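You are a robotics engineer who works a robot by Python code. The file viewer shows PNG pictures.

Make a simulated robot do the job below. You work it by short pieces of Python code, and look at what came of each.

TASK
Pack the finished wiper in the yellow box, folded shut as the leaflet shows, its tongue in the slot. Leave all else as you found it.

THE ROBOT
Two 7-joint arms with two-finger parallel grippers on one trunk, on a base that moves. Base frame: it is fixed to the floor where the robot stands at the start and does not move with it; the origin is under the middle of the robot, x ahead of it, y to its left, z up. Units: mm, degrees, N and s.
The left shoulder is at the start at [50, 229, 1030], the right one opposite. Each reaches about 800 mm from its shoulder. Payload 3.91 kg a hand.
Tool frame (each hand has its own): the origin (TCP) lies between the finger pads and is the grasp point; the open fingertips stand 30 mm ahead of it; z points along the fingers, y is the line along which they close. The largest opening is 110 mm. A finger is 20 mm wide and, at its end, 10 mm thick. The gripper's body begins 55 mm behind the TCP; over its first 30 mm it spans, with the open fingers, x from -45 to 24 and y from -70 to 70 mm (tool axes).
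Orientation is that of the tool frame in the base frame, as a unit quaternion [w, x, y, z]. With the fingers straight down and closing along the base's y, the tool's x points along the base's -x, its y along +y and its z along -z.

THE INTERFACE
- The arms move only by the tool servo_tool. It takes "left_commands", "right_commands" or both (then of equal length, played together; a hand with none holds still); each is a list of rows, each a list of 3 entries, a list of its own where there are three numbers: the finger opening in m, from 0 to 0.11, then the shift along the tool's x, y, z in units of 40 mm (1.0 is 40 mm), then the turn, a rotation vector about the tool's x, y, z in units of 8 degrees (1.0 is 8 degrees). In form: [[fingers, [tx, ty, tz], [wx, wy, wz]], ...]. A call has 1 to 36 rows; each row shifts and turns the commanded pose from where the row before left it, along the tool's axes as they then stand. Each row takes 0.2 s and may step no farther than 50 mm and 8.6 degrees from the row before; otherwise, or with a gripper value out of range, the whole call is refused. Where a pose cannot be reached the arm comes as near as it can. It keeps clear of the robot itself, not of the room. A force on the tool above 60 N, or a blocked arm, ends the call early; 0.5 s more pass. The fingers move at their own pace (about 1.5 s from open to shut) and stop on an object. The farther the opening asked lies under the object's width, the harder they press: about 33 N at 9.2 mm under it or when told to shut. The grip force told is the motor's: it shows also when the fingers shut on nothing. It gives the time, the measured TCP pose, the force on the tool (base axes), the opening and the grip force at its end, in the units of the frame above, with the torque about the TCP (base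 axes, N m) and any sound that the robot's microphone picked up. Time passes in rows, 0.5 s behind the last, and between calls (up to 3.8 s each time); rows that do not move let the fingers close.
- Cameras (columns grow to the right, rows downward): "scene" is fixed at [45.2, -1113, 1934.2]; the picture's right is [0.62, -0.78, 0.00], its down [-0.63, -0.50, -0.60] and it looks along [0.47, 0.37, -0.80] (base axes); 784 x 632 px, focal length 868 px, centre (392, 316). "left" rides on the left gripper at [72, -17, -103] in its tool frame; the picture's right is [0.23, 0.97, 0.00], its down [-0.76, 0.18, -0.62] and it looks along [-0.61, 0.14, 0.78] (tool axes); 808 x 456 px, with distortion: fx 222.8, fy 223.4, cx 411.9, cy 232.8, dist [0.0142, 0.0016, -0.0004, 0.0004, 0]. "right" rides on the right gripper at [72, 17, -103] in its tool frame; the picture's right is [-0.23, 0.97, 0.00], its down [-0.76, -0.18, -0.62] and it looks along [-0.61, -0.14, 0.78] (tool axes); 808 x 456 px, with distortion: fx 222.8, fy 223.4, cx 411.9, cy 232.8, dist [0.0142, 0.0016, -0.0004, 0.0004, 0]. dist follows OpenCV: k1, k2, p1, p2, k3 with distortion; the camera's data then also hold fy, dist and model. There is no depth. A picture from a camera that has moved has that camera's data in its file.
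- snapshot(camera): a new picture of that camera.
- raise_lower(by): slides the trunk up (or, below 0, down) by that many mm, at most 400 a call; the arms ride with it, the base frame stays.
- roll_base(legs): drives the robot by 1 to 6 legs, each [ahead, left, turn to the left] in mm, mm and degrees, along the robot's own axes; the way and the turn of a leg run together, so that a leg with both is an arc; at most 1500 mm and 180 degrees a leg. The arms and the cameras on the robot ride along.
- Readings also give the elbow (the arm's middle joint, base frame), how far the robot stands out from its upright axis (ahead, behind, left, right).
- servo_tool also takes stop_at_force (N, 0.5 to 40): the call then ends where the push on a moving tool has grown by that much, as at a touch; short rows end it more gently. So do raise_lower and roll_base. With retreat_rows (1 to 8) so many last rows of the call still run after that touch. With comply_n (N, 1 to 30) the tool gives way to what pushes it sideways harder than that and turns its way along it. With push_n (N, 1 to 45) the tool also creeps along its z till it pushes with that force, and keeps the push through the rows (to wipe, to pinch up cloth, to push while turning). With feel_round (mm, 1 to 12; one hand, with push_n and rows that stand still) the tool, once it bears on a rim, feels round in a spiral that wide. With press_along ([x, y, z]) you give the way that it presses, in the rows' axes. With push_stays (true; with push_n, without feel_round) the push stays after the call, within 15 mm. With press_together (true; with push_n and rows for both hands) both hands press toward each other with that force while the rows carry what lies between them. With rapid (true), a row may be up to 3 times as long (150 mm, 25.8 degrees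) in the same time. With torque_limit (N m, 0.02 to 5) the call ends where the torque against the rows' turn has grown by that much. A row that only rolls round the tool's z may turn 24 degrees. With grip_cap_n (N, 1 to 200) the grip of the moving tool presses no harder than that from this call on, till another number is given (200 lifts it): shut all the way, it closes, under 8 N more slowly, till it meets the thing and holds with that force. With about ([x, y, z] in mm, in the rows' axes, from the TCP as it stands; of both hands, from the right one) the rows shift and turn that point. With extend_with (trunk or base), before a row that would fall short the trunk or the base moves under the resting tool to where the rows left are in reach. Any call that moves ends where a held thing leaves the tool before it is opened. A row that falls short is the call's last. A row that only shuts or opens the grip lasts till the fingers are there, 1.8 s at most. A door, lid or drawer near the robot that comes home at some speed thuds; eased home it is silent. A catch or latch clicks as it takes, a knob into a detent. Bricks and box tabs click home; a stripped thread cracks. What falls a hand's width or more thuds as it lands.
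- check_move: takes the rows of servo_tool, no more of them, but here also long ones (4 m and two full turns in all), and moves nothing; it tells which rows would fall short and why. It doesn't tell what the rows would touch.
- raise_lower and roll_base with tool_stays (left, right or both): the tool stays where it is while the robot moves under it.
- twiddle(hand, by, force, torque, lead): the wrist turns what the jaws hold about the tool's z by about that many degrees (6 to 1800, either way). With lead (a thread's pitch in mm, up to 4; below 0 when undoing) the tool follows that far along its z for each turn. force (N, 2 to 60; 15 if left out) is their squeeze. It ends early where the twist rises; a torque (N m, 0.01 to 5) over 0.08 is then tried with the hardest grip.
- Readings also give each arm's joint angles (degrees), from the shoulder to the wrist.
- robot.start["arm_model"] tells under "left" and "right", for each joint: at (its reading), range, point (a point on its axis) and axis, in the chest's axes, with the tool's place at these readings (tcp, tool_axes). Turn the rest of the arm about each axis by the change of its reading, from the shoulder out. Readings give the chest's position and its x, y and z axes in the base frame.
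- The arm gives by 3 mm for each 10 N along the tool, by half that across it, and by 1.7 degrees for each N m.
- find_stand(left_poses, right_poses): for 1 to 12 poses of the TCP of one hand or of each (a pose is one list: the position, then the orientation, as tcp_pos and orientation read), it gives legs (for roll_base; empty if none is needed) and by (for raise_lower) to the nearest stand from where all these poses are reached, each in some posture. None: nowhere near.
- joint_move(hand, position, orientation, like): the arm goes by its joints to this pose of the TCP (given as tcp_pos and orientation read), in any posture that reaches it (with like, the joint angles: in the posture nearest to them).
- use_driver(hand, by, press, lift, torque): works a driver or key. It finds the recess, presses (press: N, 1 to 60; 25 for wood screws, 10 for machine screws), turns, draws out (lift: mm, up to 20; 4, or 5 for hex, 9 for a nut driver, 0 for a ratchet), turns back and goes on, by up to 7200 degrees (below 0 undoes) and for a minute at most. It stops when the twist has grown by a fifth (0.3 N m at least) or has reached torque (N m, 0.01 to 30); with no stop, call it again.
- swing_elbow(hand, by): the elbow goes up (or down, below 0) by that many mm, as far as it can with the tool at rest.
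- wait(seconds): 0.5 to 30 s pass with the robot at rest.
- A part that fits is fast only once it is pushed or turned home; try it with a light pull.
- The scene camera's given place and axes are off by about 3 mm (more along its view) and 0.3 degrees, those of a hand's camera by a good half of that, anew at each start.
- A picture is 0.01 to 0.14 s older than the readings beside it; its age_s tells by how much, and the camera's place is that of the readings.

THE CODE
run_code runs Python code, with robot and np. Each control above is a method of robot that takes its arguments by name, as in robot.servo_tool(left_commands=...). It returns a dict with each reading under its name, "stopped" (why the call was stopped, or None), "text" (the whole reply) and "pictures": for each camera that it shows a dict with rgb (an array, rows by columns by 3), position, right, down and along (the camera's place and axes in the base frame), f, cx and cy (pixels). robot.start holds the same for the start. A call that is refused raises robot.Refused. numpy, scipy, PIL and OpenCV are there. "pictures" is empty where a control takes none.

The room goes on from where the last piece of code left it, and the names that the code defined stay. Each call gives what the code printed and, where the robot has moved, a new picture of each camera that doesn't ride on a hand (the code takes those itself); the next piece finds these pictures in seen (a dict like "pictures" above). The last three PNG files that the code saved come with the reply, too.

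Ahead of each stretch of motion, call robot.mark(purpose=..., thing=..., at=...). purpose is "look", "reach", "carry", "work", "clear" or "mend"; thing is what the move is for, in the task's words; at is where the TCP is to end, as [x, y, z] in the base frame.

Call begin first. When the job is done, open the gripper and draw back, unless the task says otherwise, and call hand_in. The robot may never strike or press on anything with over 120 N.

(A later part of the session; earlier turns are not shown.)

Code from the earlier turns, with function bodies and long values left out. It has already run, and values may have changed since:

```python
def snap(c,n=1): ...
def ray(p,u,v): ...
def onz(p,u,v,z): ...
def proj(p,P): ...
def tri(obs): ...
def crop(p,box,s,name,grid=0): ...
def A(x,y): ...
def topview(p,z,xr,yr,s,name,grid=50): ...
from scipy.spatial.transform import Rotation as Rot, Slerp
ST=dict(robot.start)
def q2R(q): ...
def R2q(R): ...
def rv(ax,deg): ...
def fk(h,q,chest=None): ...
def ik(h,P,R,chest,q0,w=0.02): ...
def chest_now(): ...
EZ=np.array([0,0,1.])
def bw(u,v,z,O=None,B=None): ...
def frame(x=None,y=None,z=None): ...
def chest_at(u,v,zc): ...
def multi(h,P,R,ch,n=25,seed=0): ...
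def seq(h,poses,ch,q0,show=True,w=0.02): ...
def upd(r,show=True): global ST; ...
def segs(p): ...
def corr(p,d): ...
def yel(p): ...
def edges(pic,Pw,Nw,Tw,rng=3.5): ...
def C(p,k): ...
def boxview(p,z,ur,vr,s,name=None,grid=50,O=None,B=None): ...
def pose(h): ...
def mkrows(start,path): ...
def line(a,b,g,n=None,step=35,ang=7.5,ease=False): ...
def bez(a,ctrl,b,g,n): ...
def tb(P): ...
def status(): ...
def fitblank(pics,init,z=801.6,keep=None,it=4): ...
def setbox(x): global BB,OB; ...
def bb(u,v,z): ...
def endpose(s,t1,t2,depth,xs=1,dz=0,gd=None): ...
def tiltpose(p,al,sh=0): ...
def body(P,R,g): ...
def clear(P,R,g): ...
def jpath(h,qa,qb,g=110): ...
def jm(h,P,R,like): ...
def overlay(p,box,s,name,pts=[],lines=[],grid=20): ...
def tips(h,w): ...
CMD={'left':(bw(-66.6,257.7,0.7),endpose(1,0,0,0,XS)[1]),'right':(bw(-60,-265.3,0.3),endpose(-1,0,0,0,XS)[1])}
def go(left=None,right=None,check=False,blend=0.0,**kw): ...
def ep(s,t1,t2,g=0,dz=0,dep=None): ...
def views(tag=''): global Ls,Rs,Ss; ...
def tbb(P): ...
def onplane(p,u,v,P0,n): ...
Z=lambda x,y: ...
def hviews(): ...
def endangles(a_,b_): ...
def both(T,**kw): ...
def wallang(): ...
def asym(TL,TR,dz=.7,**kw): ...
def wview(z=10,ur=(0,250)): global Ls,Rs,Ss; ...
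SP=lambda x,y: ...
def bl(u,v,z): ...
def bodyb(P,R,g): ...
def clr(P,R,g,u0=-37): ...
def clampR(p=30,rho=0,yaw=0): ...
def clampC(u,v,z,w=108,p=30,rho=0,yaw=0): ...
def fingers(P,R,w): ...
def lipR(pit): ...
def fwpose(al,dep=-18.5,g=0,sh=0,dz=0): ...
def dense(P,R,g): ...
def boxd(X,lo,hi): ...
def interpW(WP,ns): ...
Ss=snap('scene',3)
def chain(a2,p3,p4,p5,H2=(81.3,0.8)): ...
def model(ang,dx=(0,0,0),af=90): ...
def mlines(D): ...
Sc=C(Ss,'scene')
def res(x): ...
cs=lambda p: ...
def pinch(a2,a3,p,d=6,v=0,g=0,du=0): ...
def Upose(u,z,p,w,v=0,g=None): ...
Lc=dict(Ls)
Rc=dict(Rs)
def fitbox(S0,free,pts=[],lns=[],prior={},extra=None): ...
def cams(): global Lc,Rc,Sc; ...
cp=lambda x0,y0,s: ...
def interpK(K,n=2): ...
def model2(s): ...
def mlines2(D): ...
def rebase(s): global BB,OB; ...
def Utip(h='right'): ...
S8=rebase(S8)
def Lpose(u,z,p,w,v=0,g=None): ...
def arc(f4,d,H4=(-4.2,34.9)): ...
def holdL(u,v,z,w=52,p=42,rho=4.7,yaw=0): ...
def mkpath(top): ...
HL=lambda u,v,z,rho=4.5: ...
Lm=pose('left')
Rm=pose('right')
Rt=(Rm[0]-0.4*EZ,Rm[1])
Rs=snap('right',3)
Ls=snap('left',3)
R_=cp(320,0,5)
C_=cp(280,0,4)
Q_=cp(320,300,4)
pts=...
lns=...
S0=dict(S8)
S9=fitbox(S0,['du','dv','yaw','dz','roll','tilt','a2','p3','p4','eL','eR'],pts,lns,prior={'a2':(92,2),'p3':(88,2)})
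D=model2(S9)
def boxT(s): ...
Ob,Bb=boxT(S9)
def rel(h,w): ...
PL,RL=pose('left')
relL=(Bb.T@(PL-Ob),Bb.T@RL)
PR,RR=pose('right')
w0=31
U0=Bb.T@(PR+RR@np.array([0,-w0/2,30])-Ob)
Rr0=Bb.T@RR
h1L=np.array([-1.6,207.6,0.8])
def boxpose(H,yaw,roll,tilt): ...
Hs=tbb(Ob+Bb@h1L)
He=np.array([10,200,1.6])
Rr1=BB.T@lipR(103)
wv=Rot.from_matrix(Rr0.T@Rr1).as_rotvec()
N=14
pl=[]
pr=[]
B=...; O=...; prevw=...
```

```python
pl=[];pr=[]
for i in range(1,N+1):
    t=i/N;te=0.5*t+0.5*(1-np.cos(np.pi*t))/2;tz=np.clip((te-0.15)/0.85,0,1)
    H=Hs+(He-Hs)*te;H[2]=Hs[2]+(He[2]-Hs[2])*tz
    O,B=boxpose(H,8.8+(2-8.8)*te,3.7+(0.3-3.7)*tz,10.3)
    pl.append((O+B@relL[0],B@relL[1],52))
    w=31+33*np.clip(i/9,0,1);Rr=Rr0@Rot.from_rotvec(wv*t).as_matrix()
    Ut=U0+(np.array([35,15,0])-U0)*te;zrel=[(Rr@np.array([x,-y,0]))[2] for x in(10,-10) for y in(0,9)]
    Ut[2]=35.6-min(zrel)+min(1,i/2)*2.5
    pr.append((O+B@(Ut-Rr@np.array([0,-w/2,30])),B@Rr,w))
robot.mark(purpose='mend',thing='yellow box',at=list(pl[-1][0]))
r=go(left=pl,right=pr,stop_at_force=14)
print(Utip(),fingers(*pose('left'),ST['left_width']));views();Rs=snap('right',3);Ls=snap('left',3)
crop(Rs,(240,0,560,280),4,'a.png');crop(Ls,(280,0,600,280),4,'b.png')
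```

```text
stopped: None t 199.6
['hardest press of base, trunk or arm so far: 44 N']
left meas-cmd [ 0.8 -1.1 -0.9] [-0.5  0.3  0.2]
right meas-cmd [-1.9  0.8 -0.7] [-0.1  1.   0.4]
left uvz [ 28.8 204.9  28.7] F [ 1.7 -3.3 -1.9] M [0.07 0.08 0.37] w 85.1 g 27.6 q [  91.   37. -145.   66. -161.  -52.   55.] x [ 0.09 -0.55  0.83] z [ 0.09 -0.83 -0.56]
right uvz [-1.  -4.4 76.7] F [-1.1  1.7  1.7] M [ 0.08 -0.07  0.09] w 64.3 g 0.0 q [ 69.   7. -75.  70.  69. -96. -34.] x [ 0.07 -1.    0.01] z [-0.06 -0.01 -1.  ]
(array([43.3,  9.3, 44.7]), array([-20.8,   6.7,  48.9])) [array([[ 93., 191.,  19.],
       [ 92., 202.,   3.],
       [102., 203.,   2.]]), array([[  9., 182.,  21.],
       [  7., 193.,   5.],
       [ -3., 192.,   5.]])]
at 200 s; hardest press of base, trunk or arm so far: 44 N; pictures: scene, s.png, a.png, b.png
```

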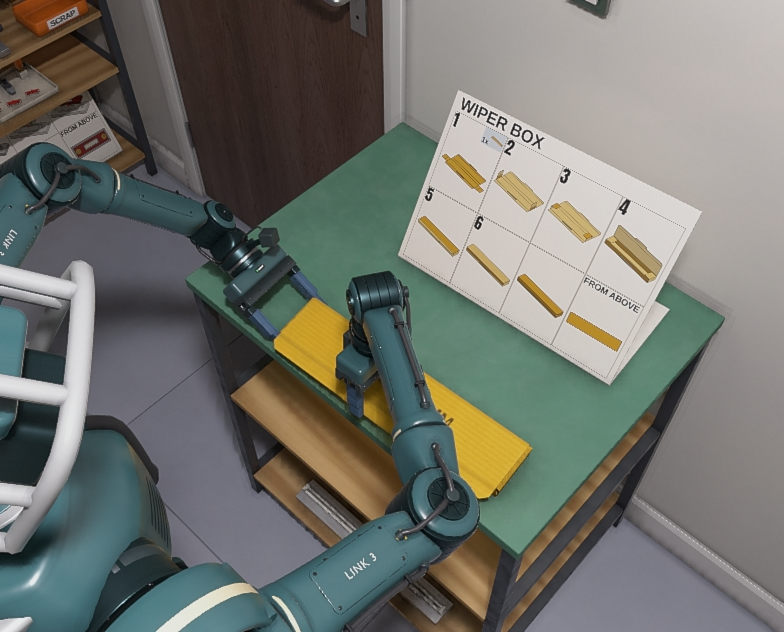

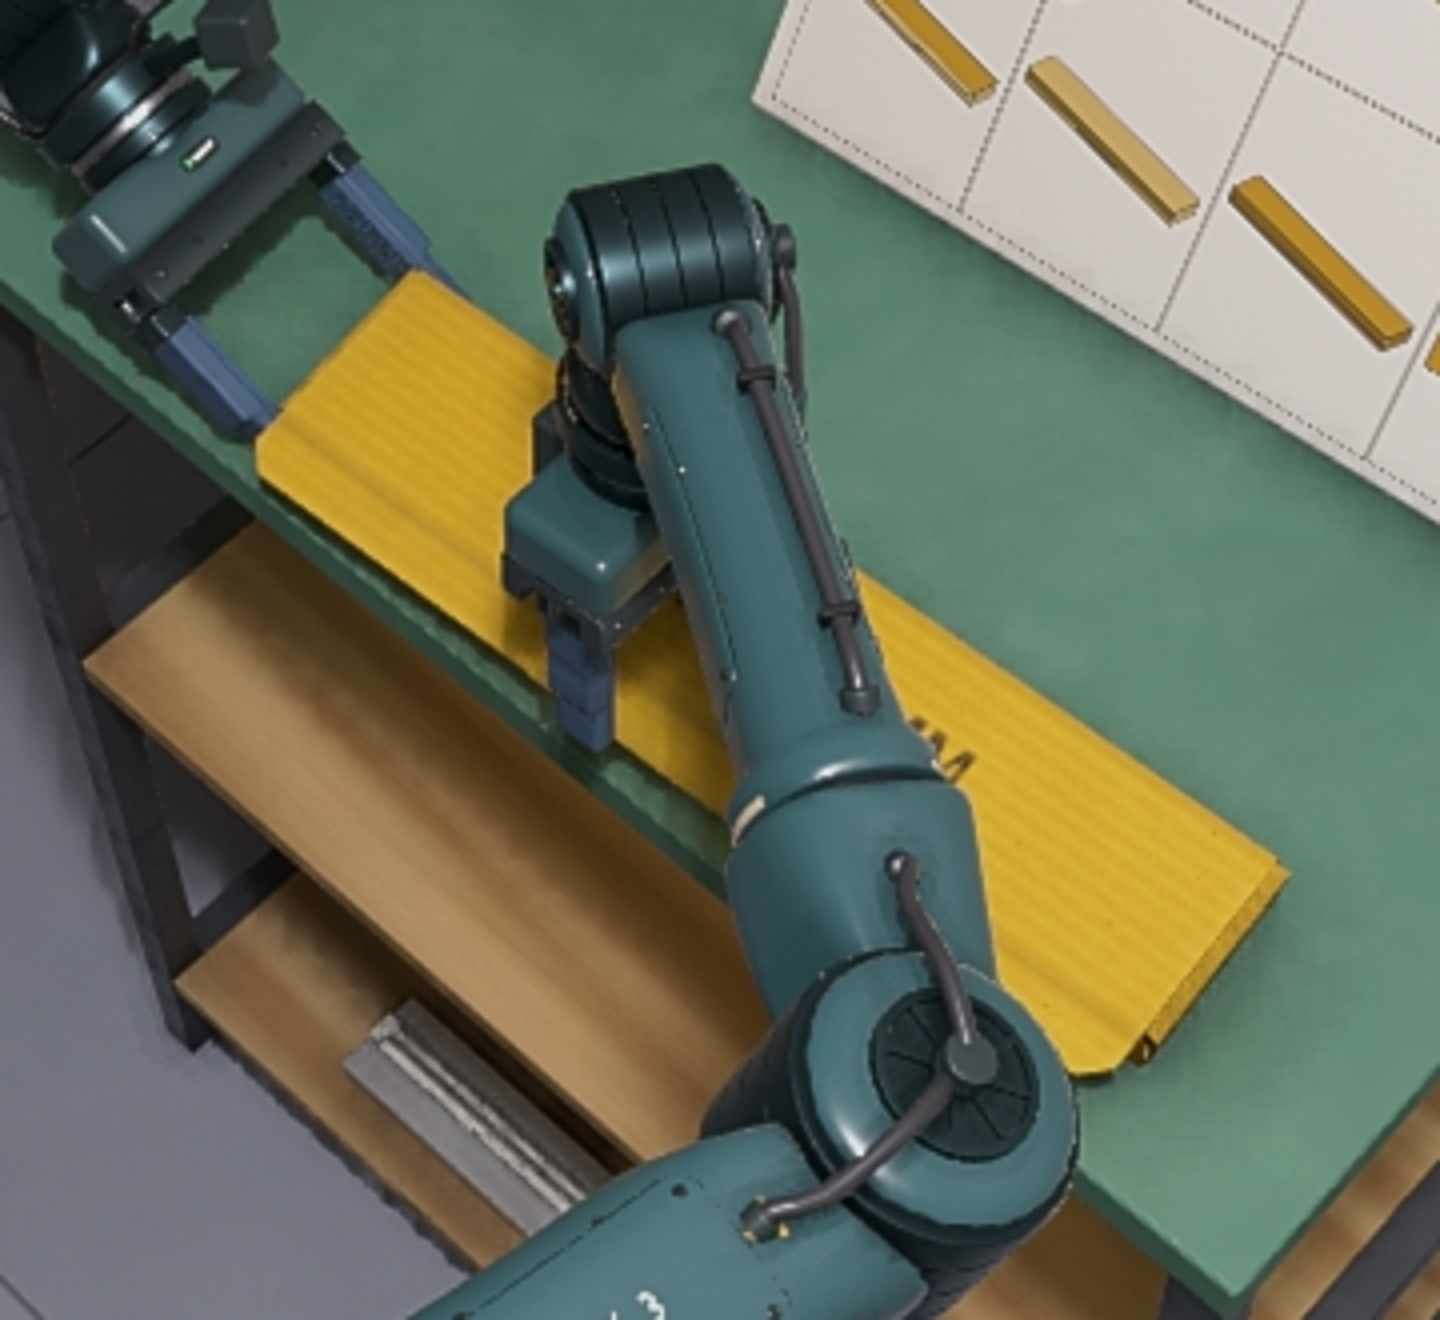

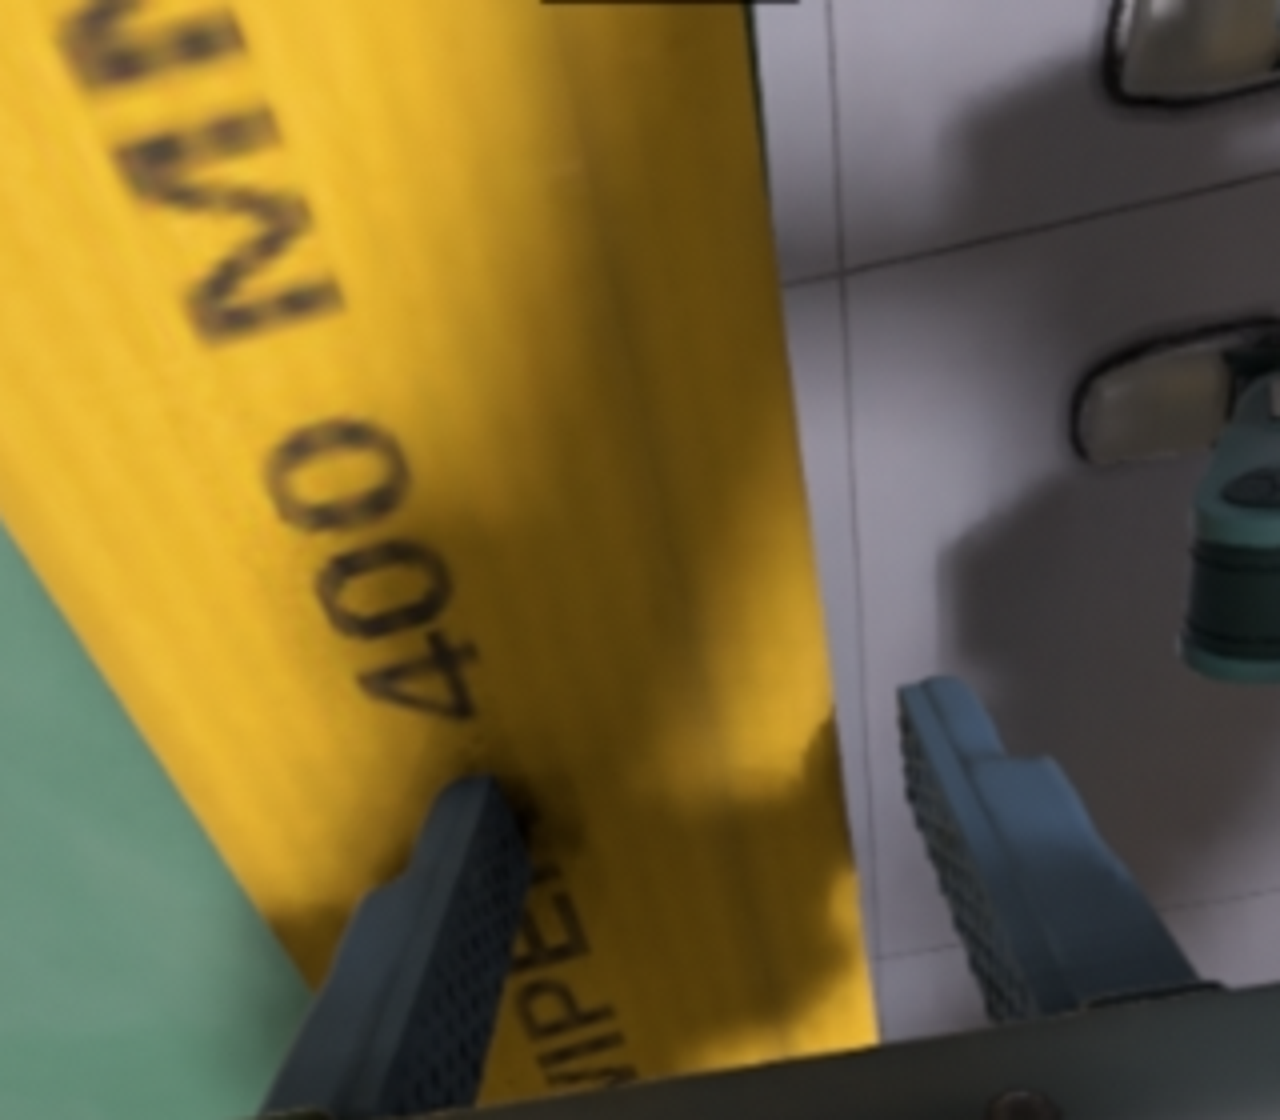

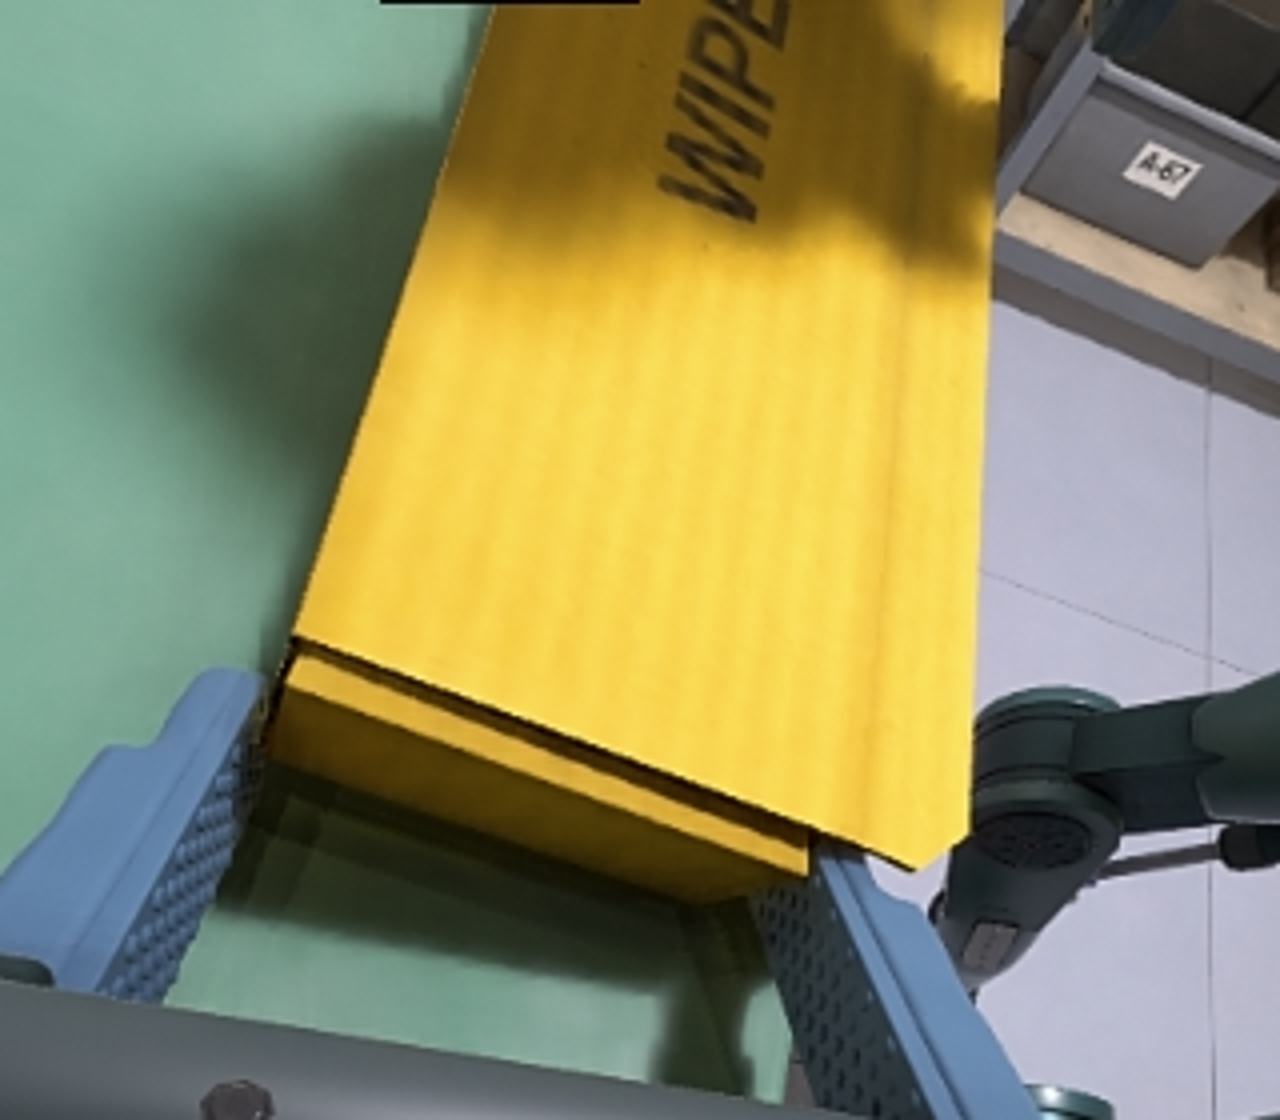

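```python
Ucur=pose('right')[0]+pose('right')[1]@np.array([0,-64.3/2,30])
PL,RL=pose('left');Bn=RL@relL[1].T;On=PL-Bn@relL[0];H=On+Bn@h1L;print(tbb(H))
yaw=np.degrees(np.arctan2(*( (BB.T@Bn)[[0,1],1]*[-1,1])));print(yaw)
BB=rv(EZ,2.2)@BB;OB=np.r_[H[:2],800]-BB@np.array([-1.6,207.6,0])
print(tbb(Ucur),fingers(PL,RL,85.1));VR=float(tbb(Ucur)[1])
u0,z0=tbb(Ucur)[[0,2]]
pr=[Upose(u0,z0+.5,93.5,64,VR),Upose(u0,z0-1.5,93.5,64,VR)]
for k,(w,g) in enumerate(zip((64,60,56,52,52),(64,64,60,56,52))):
    t=(k+1)/5;pr.append(Upose(u0+7*t,z0-2.3+(35.6-(z0-2.3))*t,94,w,VR,g))
Lt=clampC(83,197,19.3,w=86,p=32);a=CMD['left']
pl=[(a[0],a[1],86),(a[0],a[1],86)]+line(a,Lt,86,n=5)
print(fingers(*Lt),fingers(*pr[-1]))
r=go(left=pl,right=pr,check=True)
if 'every row' in r['text']:
    robot.mark(purpose='mend',thing='yellow box',at=list(pr[-1][0]))
    r=go(left=pl,right=pr)
    print(Utip(),fingers(*pose('left'),ST['left_width']));views();Rs=snap('right',3);Ls=snap('left',3)
    crop(Rs,(240,0,560,280),4,'a.png');crop(Ls,(280,0,600,280),4,'b.png')
```

```text
[ 10.64 198.54   1.12]
2.19766380045862
[23.82 17.27 44.68] [array([[ 81., 197.,  19.],
       [ 79., 208.,   3.],
       [ 89., 208.,   2.]]), array([[ -4., 191.,  21.],
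       [ -5., 202.,   5.],
       [-15., 202.,   5.]])]
[array([[ 83., 197.,  19.],
       [ 83., 208.,   2.],
       [ 93., 208.,   2.]]), array([[ -3., 197.,  19.],
       [ -3., 208.,   2.],
       [-13., 208.,   2.]])] [array([[31.,  6., 36.],
       [31., 26., 35.],
       [41., 26., 34.]]), array([[-21.,   6.,  40.],
       [-21.,  26.,  39.],
       [-31.,  26.,  39.]])]
every row is in reach
stopped: None t 201.2
['hardest press of base, trunk or arm so far: 44 N']
left meas-cmd [1.1 1.3 1.1] [-0.1 -0.   0. ]
right meas-cmd [-1.   0.4  2. ] [-0.   0.8  0.2]
left uvz [ 33.3 209.6  27.8] F [0.9 1.3 0. ] M [-0.02 -0.05  0.04] w 87.1 g 2.8 q [  88.   35. -143.   60. -161.  -58.   52.] x [ 0.03 -0.53  0.85] z [ 0.05 -0.85 -0.53]
right uvz [11.3 -3.3 69.3] F [-2.8 -1.   6.3] M [ 0.03 -0.1  -0.01] w 51.0 g 0.1 q [ 70.   4. -76.  62.  68. -96. -38.] x [ 0.07 -1.    0.05] z [-0.08 -0.06 -0.99]
(array([28.9, 16.3, 37.3]), array([-21.9,  16.1,  41.6])) [array([[ 85., 198.,  20.],
       [ 85., 209.,   3.],
       [ 95., 209.,   3.]]), array([[ -2., 198.,  20.],
       [ -2., 209.,   3.],
       [-12., 209.,   3.]])]
at 201 s; hardest press of base, trunk or arm so far: 44 N; pictures: scene, s.png, a.png, b.png
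```

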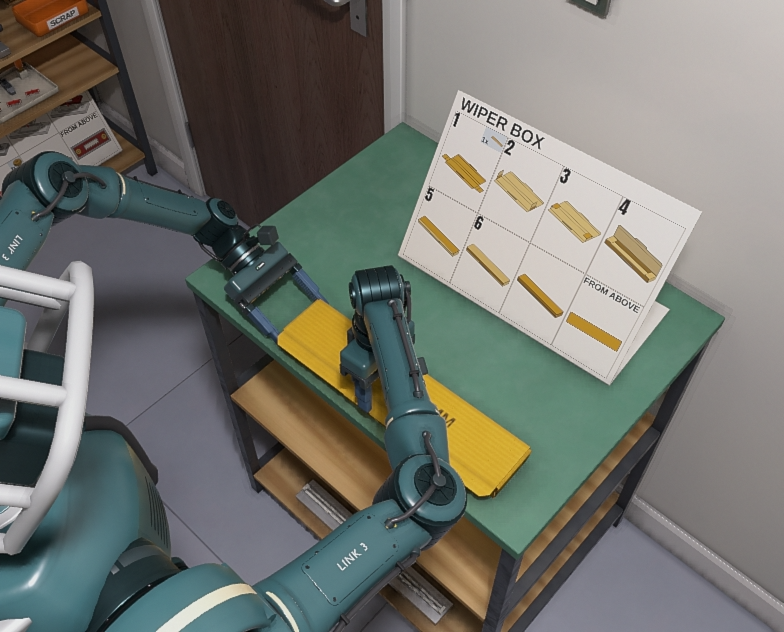

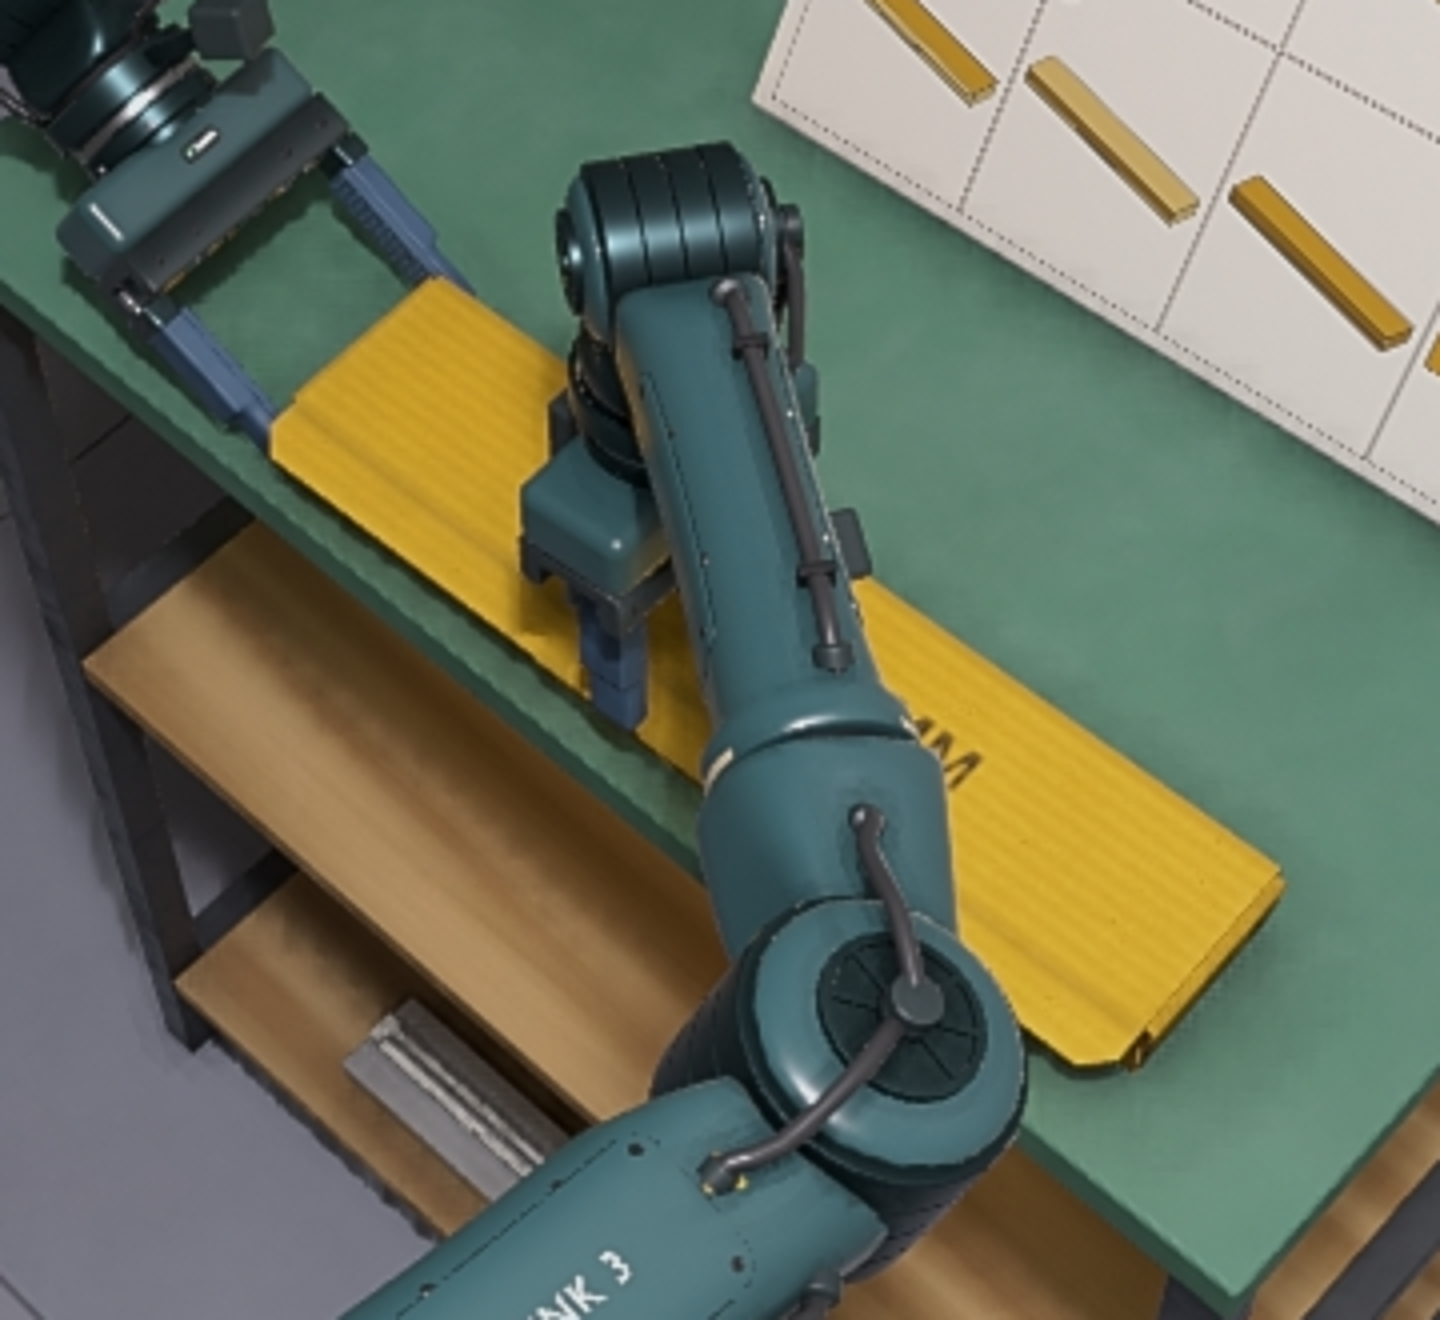

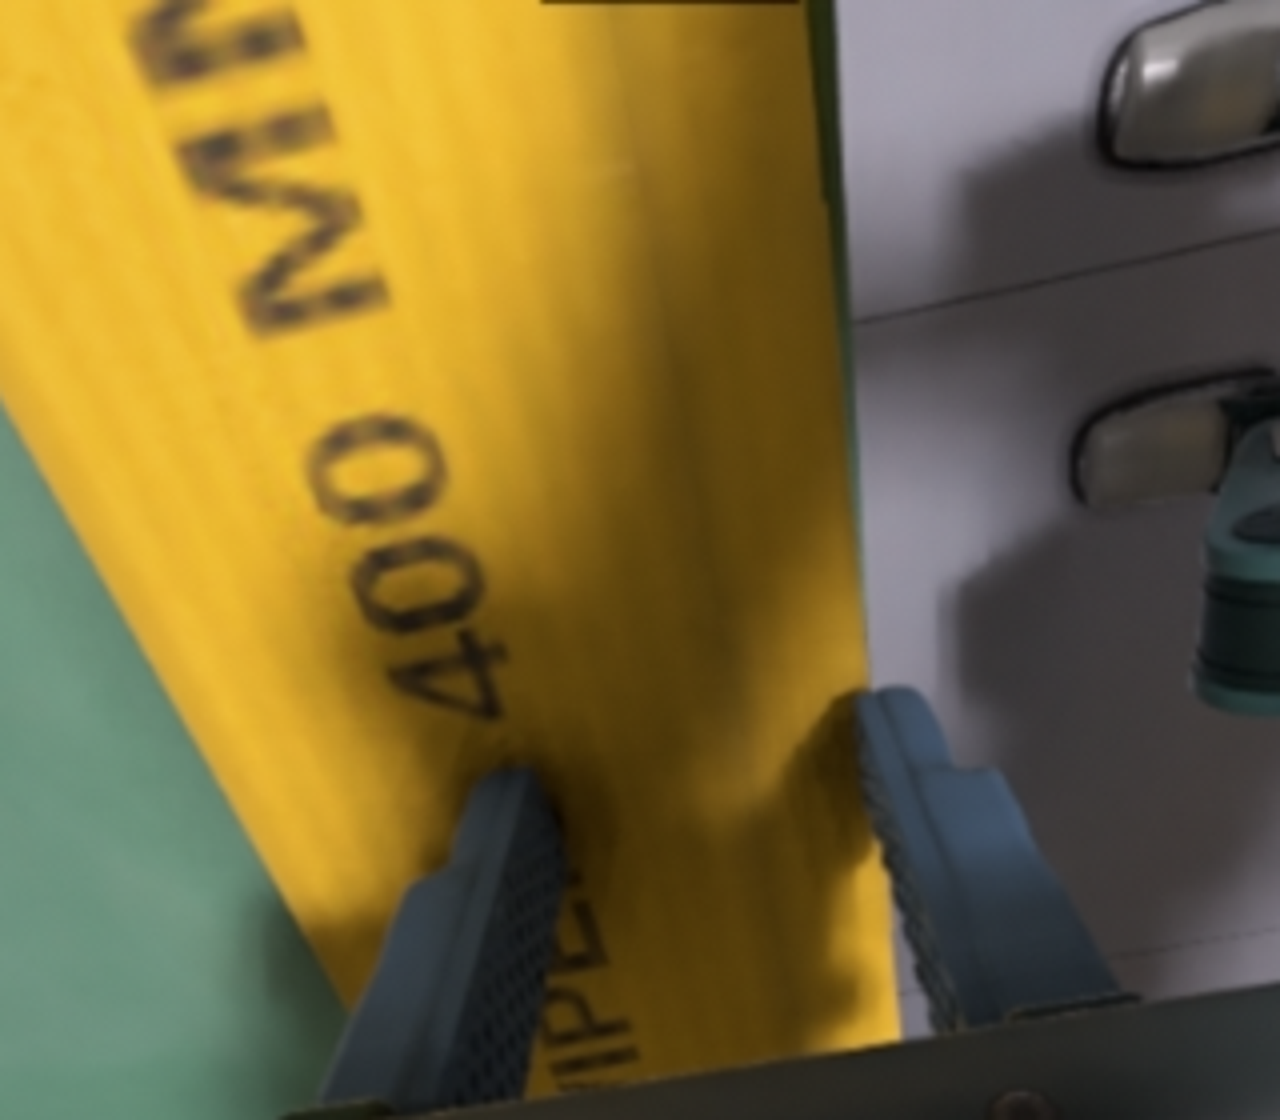

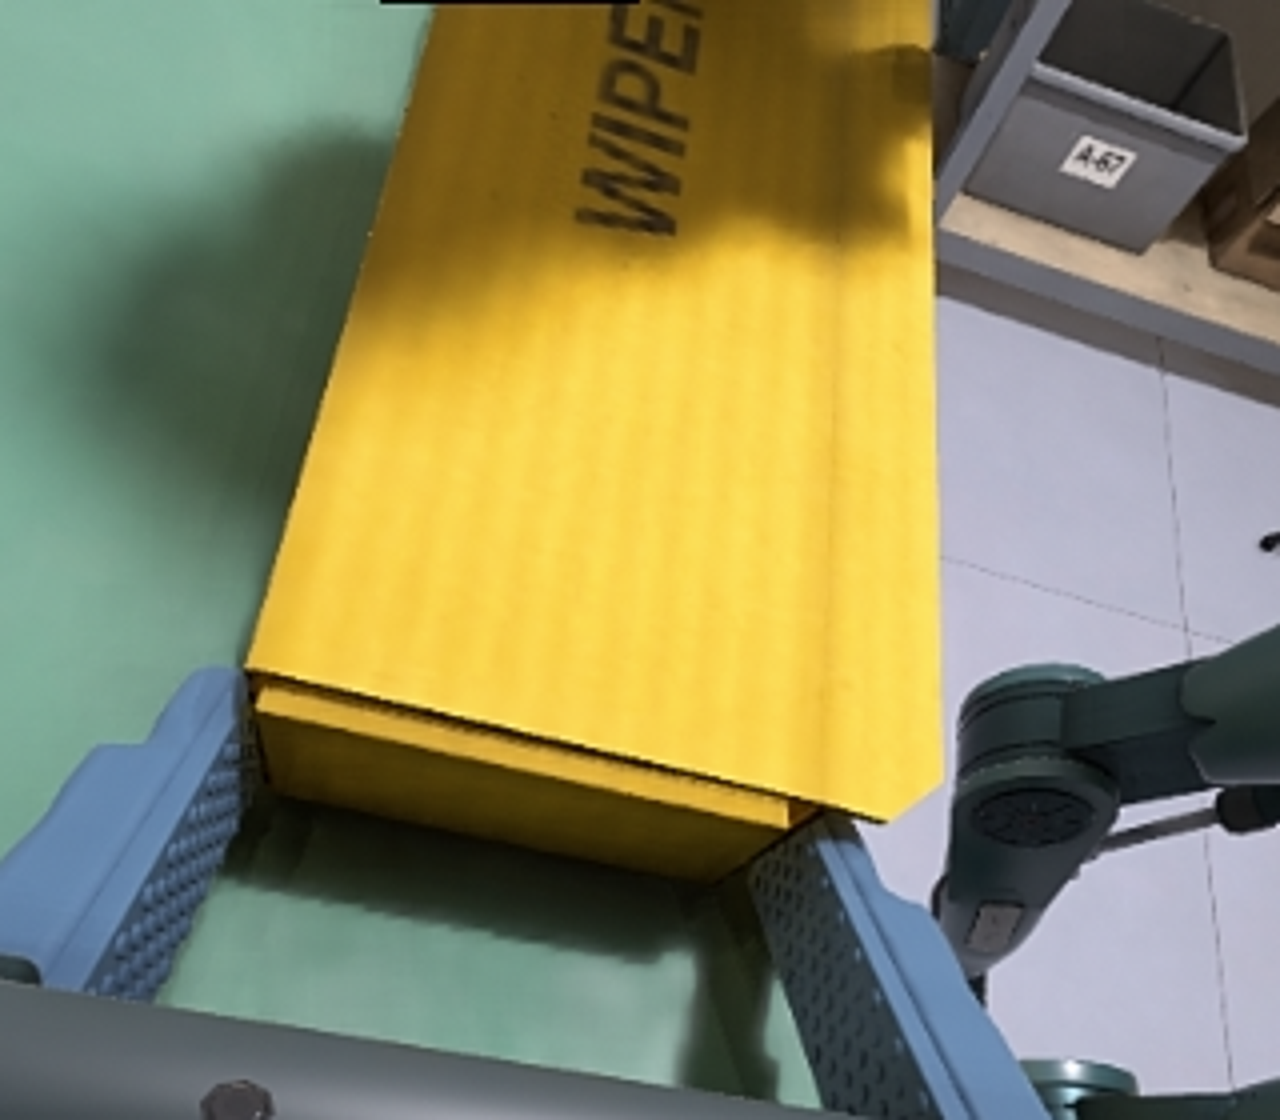

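```python
cams();R_=cp(240,0,4);C_=cp(280,0,4)
pts=[(Sc,'H3L',SP(440,277),.7),(Sc,'chL',SP(272,422),.7),(Sc,'H5L',SP(271,455),.7),(Sc,'H5R',SP(1076,1062),.7),(Sc,'chR',SP(1119,1059),.7),(Sc,'H3R',SP(1281,867),.7),(Sc,'H1R',SP(1133,1068),.5),(Sc,'HdbR',SP(1287,882),.7),(Sc,'HdfR',SP(1153,1038),.7),
(Lc,'H3L',C_(246,668),.5),(Lc,'H4L',C_(826,807),.4),(Lc,'chL',C_(887,823),.4),(Lc,'H5L',C_(942,782),.4),(Lc,'HdbL',C_(255,709),.5),(Lc,'HdfL',C_(788,828),.5),(Lc,'e0fL',C_(703,882),.5),(Lc,'e0bL',C_(271,795),.4),(Lc,'fwL',C_(818,812),.4),
(Rc,'tbR',R_(824,200),.3)]
lns=[(Lc,('H5L','H5R'),C_(934,230),.4),(Lc,('H4L','H4R'),C_(838,300),.3),(Lc,('H3L','H3R'),C_(435,8),.5),(Rc,('H5L','H5R'),R_(899,1030),.4),(Rc,('H5L','H5R'),R_(866,670),.4),(Rc,('H4L','H4R'),R_(715,620),.3),(Rc,('H3L','H3R'),R_(345,1000),.3)]
S0=dict(S8);S0.update(du=0,dv=0,yaw=0,dz=0,roll=0,tilt=0,p4=5,p5=93,eL=80,eR=78,af=86,a2=88,p3=92)
S10=fitbox(S0,['du','dv','yaw','dz','tilt','a2','p3','p4','af','eL','eR'],pts,lns,prior={'dz':(0.3,.5),'tilt':(0,1)})
S10=rebase(S10);D=model2(S10)
for k in ['H1','H3','H4','H5','fw']: print(k,tbb(D[k+'L']).round(1),tbb(D[k+'R']).round(1))
print(Utip(),fingers(*pose('left'),87.1))
overlay(Lc,(280,0,600,280),4,'b.png',lines=mlines2(D),grid=0);overlay(Rc,(240,0,560,280),4,'a.png',lines=mlines(D),grid=0)
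```

```text
{'du': (-1.2, 0.7), 'dv': (0.1, 0.5), 'yaw': (-0.9, 0.1), 'dz': (0.3, 0.5), 'tilt': (0.4, 0.7), 'a2': (89.6, 1.3), 'p3': (89.1, 1.8), 'p4': (8.6, 6.8), 'af': (86.1, 3.1), 'eL': (82.5, 1.8), 'eR': (82.6, 2.7)}
[ 0.  -0.1 -0.4  0.4 -0.1  0.1  0.6  0.4  0.2  0.1  0.4  0.5  0.3  0.8  0.  -0.1  0.1 -0.1 -0.6  0.7 -0.4 -0.6  0.5  0.   0.3  0.2 -0.6 -0.3  0.1  0.2  0.7
  0.1  0.1 -0.6  0.  -0.1 -0.3  1.2  0.1  0.1  0.1 -0.6 -0.1 -0.2 -0.4 -0.   0.4]
H1 [ -1.6 207.6   1.1] [  -1.6 -207.6    1.1]
H3 [ 81.3 207.6  35.6] [  81.3 -207.6   35.6]
H4 [ -3.2 207.6  37. ] [  -3.2 -207.6   37. ]
H5 [-25.4 197.6  34. ] [ -25.4 -197.6   34. ]
fw [ -4.1 207.6  34.3] [  -4.1 -207.6   34.3]
(array([29.9, 16. , 37.3]), array([-21. ,  15.1,  41.6])) [array([[ 83., 199.,  20.],
       [ 83., 209.,   3.],
       [ 93., 209.,   3.]]), array([[ -4., 197.,  20.],
       [ -4., 208.,   3.],
       [-14., 208.,   3.]])]
at 201 s; hardest press of base, trunk or arm so far: 44 N; pictures: b.png, a.png
```

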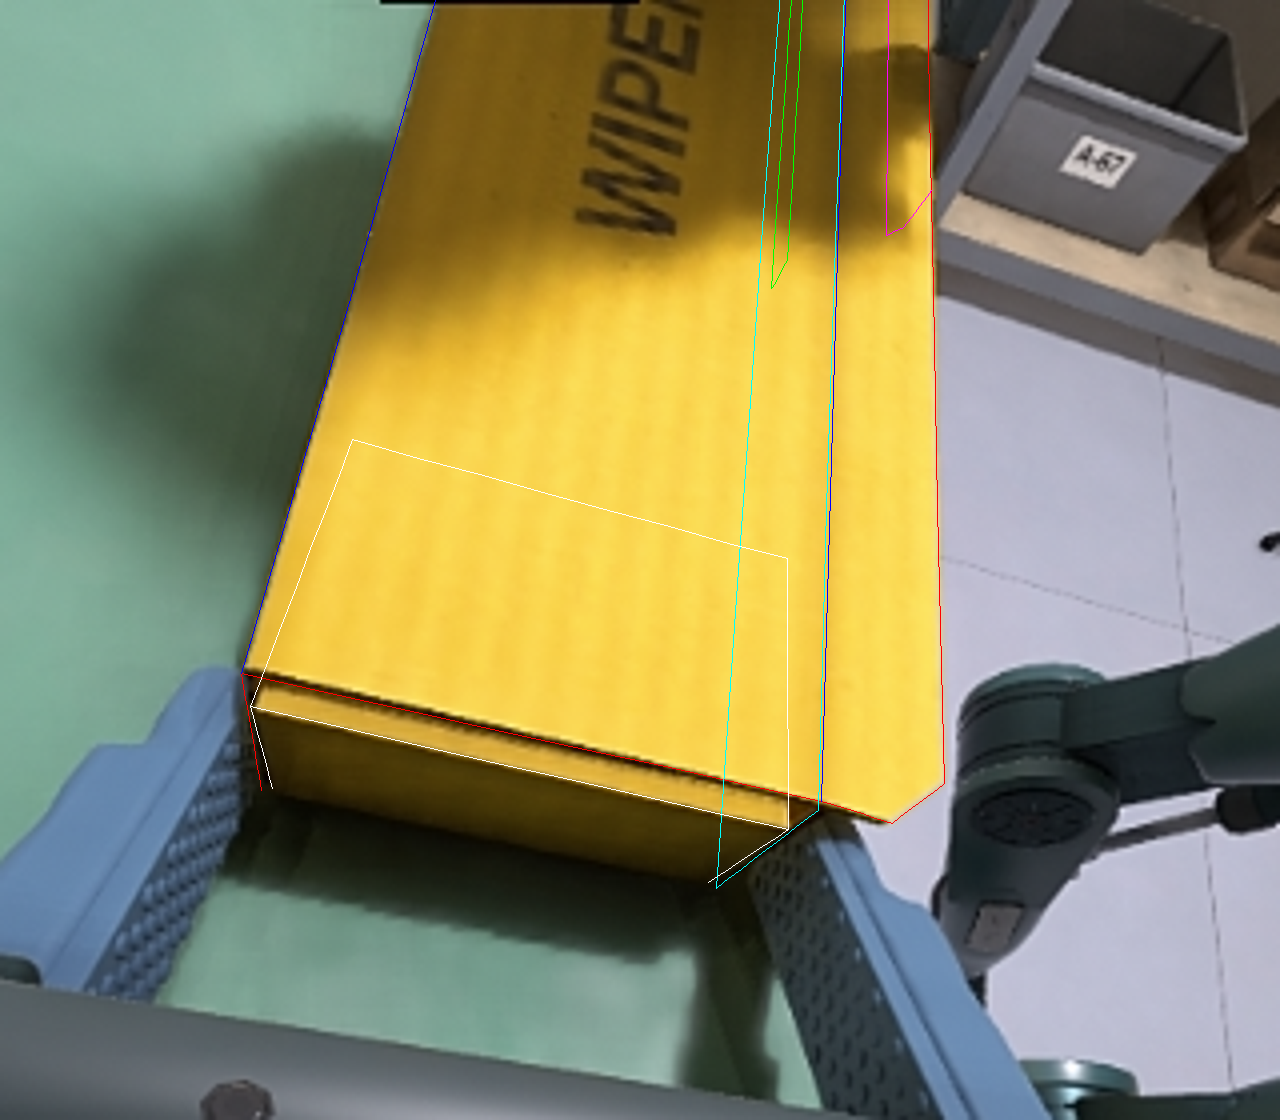

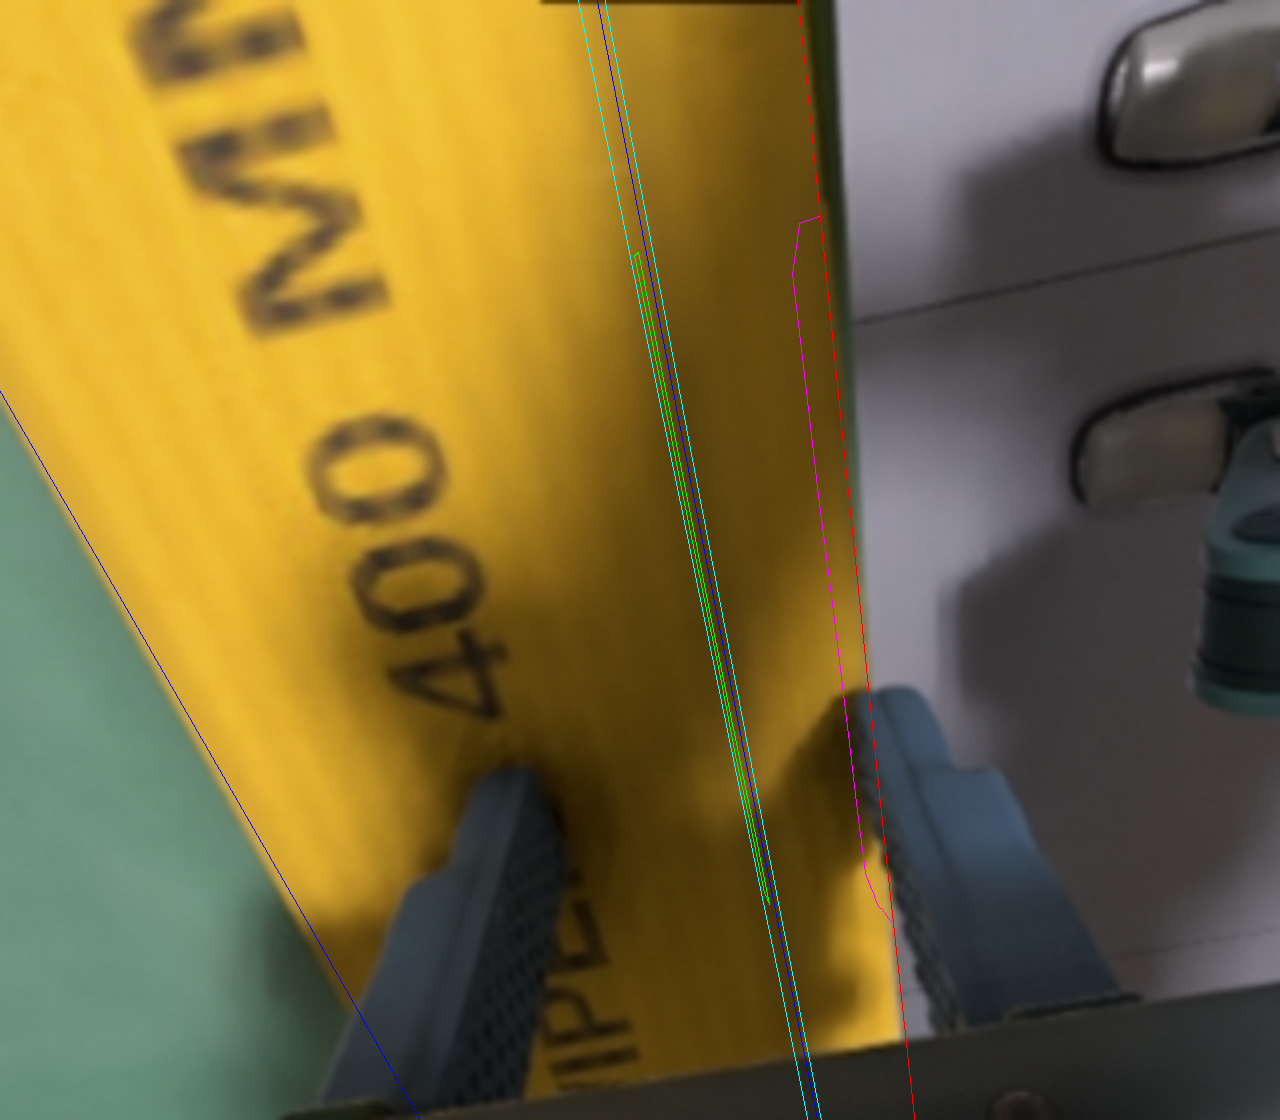

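```python
VR=16.0;H4=(-3.2,35.6);dL=15.0
Lc_=lambda f4,dz=0:(arc(f4,dL,H4)[0]+0.7,arc(f4,dL,H4)[1]-dz)
pr=[Upose(31,35.8,92,48.5,VR,51),Upose(31,35.8,88,48.5,VR,48)]
u,z=Lc_(16,1.5);pr.append(Lpose(u,z,84,48.3,VR,48))
u,z=Lc_(20,1.8);pr.append(Lpose(u,z,81,48.3,VR,48))
ws=[53,60,68,76,84,92,99,104,106];prev=48
for w in ws: pr.append(Lpose(u,z,81,w,VR,prev));prev=w
for f4,p in((23,84),(26,87),(29,90)):
    u,z=Lc_(f4,2.2);pr.append(Lpose(u,z,p,106,VR,106))
print([f.tolist() for f in fingers(*pr[3])],[f.tolist() for f in fingers(*pr[-4][:2],106)],[f.tolist() for f in fingers(*pr[-1])])
r=go(right=pr,check=True)
if 'every row' in r['text']:
    robot.mark(purpose='work',thing='lip of the box lid',at=list(pr[-1][0]))
    r=go(right=pr[:-3]+[(pr[-4][0],pr[-4][1],106)])
    print(Utip());views();Rs=snap('right',3);Ls=snap('left',3)
    crop(Rs,(240,0,560,280),4,'a.png');crop(Ls,(280,0,600,280),4,'b.png')
```

```text
[[[31.0, 5.0, 37.0], [31.0, 25.0, 37.0], [41.0, 25.0, 38.0]], [[-17.0, 5.0, 30.0], [-17.0, 25.0, 29.0], [-27.0, 25.0, 28.0]]] [[[88.0, 5.0, 46.0], [88.0, 25.0, 46.0], [98.0, 25.0, 47.0]], [[-17.0, 5.0, 30.0], [-17.0, 25.0, 29.0], [-27.0, 25.0, 28.0]]] [[[90.0, 5.0, 27.0], [90.0, 25.0, 26.0], [100.0, 25.0, 26.0]], [[-16.0, 5.0, 27.0], [-16.0, 25.0, 26.0], [-26.0, 25.0, 26.0]]]
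every row is in reach
stopped: None t 204.1
['hardest press of base, trunk or arm so far: 44 N']
right meas-cmd [-2.7  0.1  0.6] [-0.5  1.6  0.3]
left uvz [ 33.8 209.4  28. ] F [ 0.5  0.9 -0.5] M [ 0.02 -0.06  0.02] w 87.2 g 2.9 q [  88.   35. -143.   60. -161.  -58.   52.] x [ 0.03 -0.53  0.85] z [ 0.05 -0.85 -0.53]
right uvz [32.4 -3.3 67.9] F [-1.5 -0.2  4.5] M [0.   0.33 0.03] w 104.7 g 0.9 q [ 70.   6. -79.  69.  60. -89. -32.] x [ 0.05 -1.    0.04] z [ 0.13 -0.04 -0.99]
(array([83.9, 15.2, 44.9]), array([-19.9,  14.6,  31.4]))
at 204 s; hardest press of base, trunk or arm so far: 44 N; pictures: scene, s.png, a.png, b.png
```

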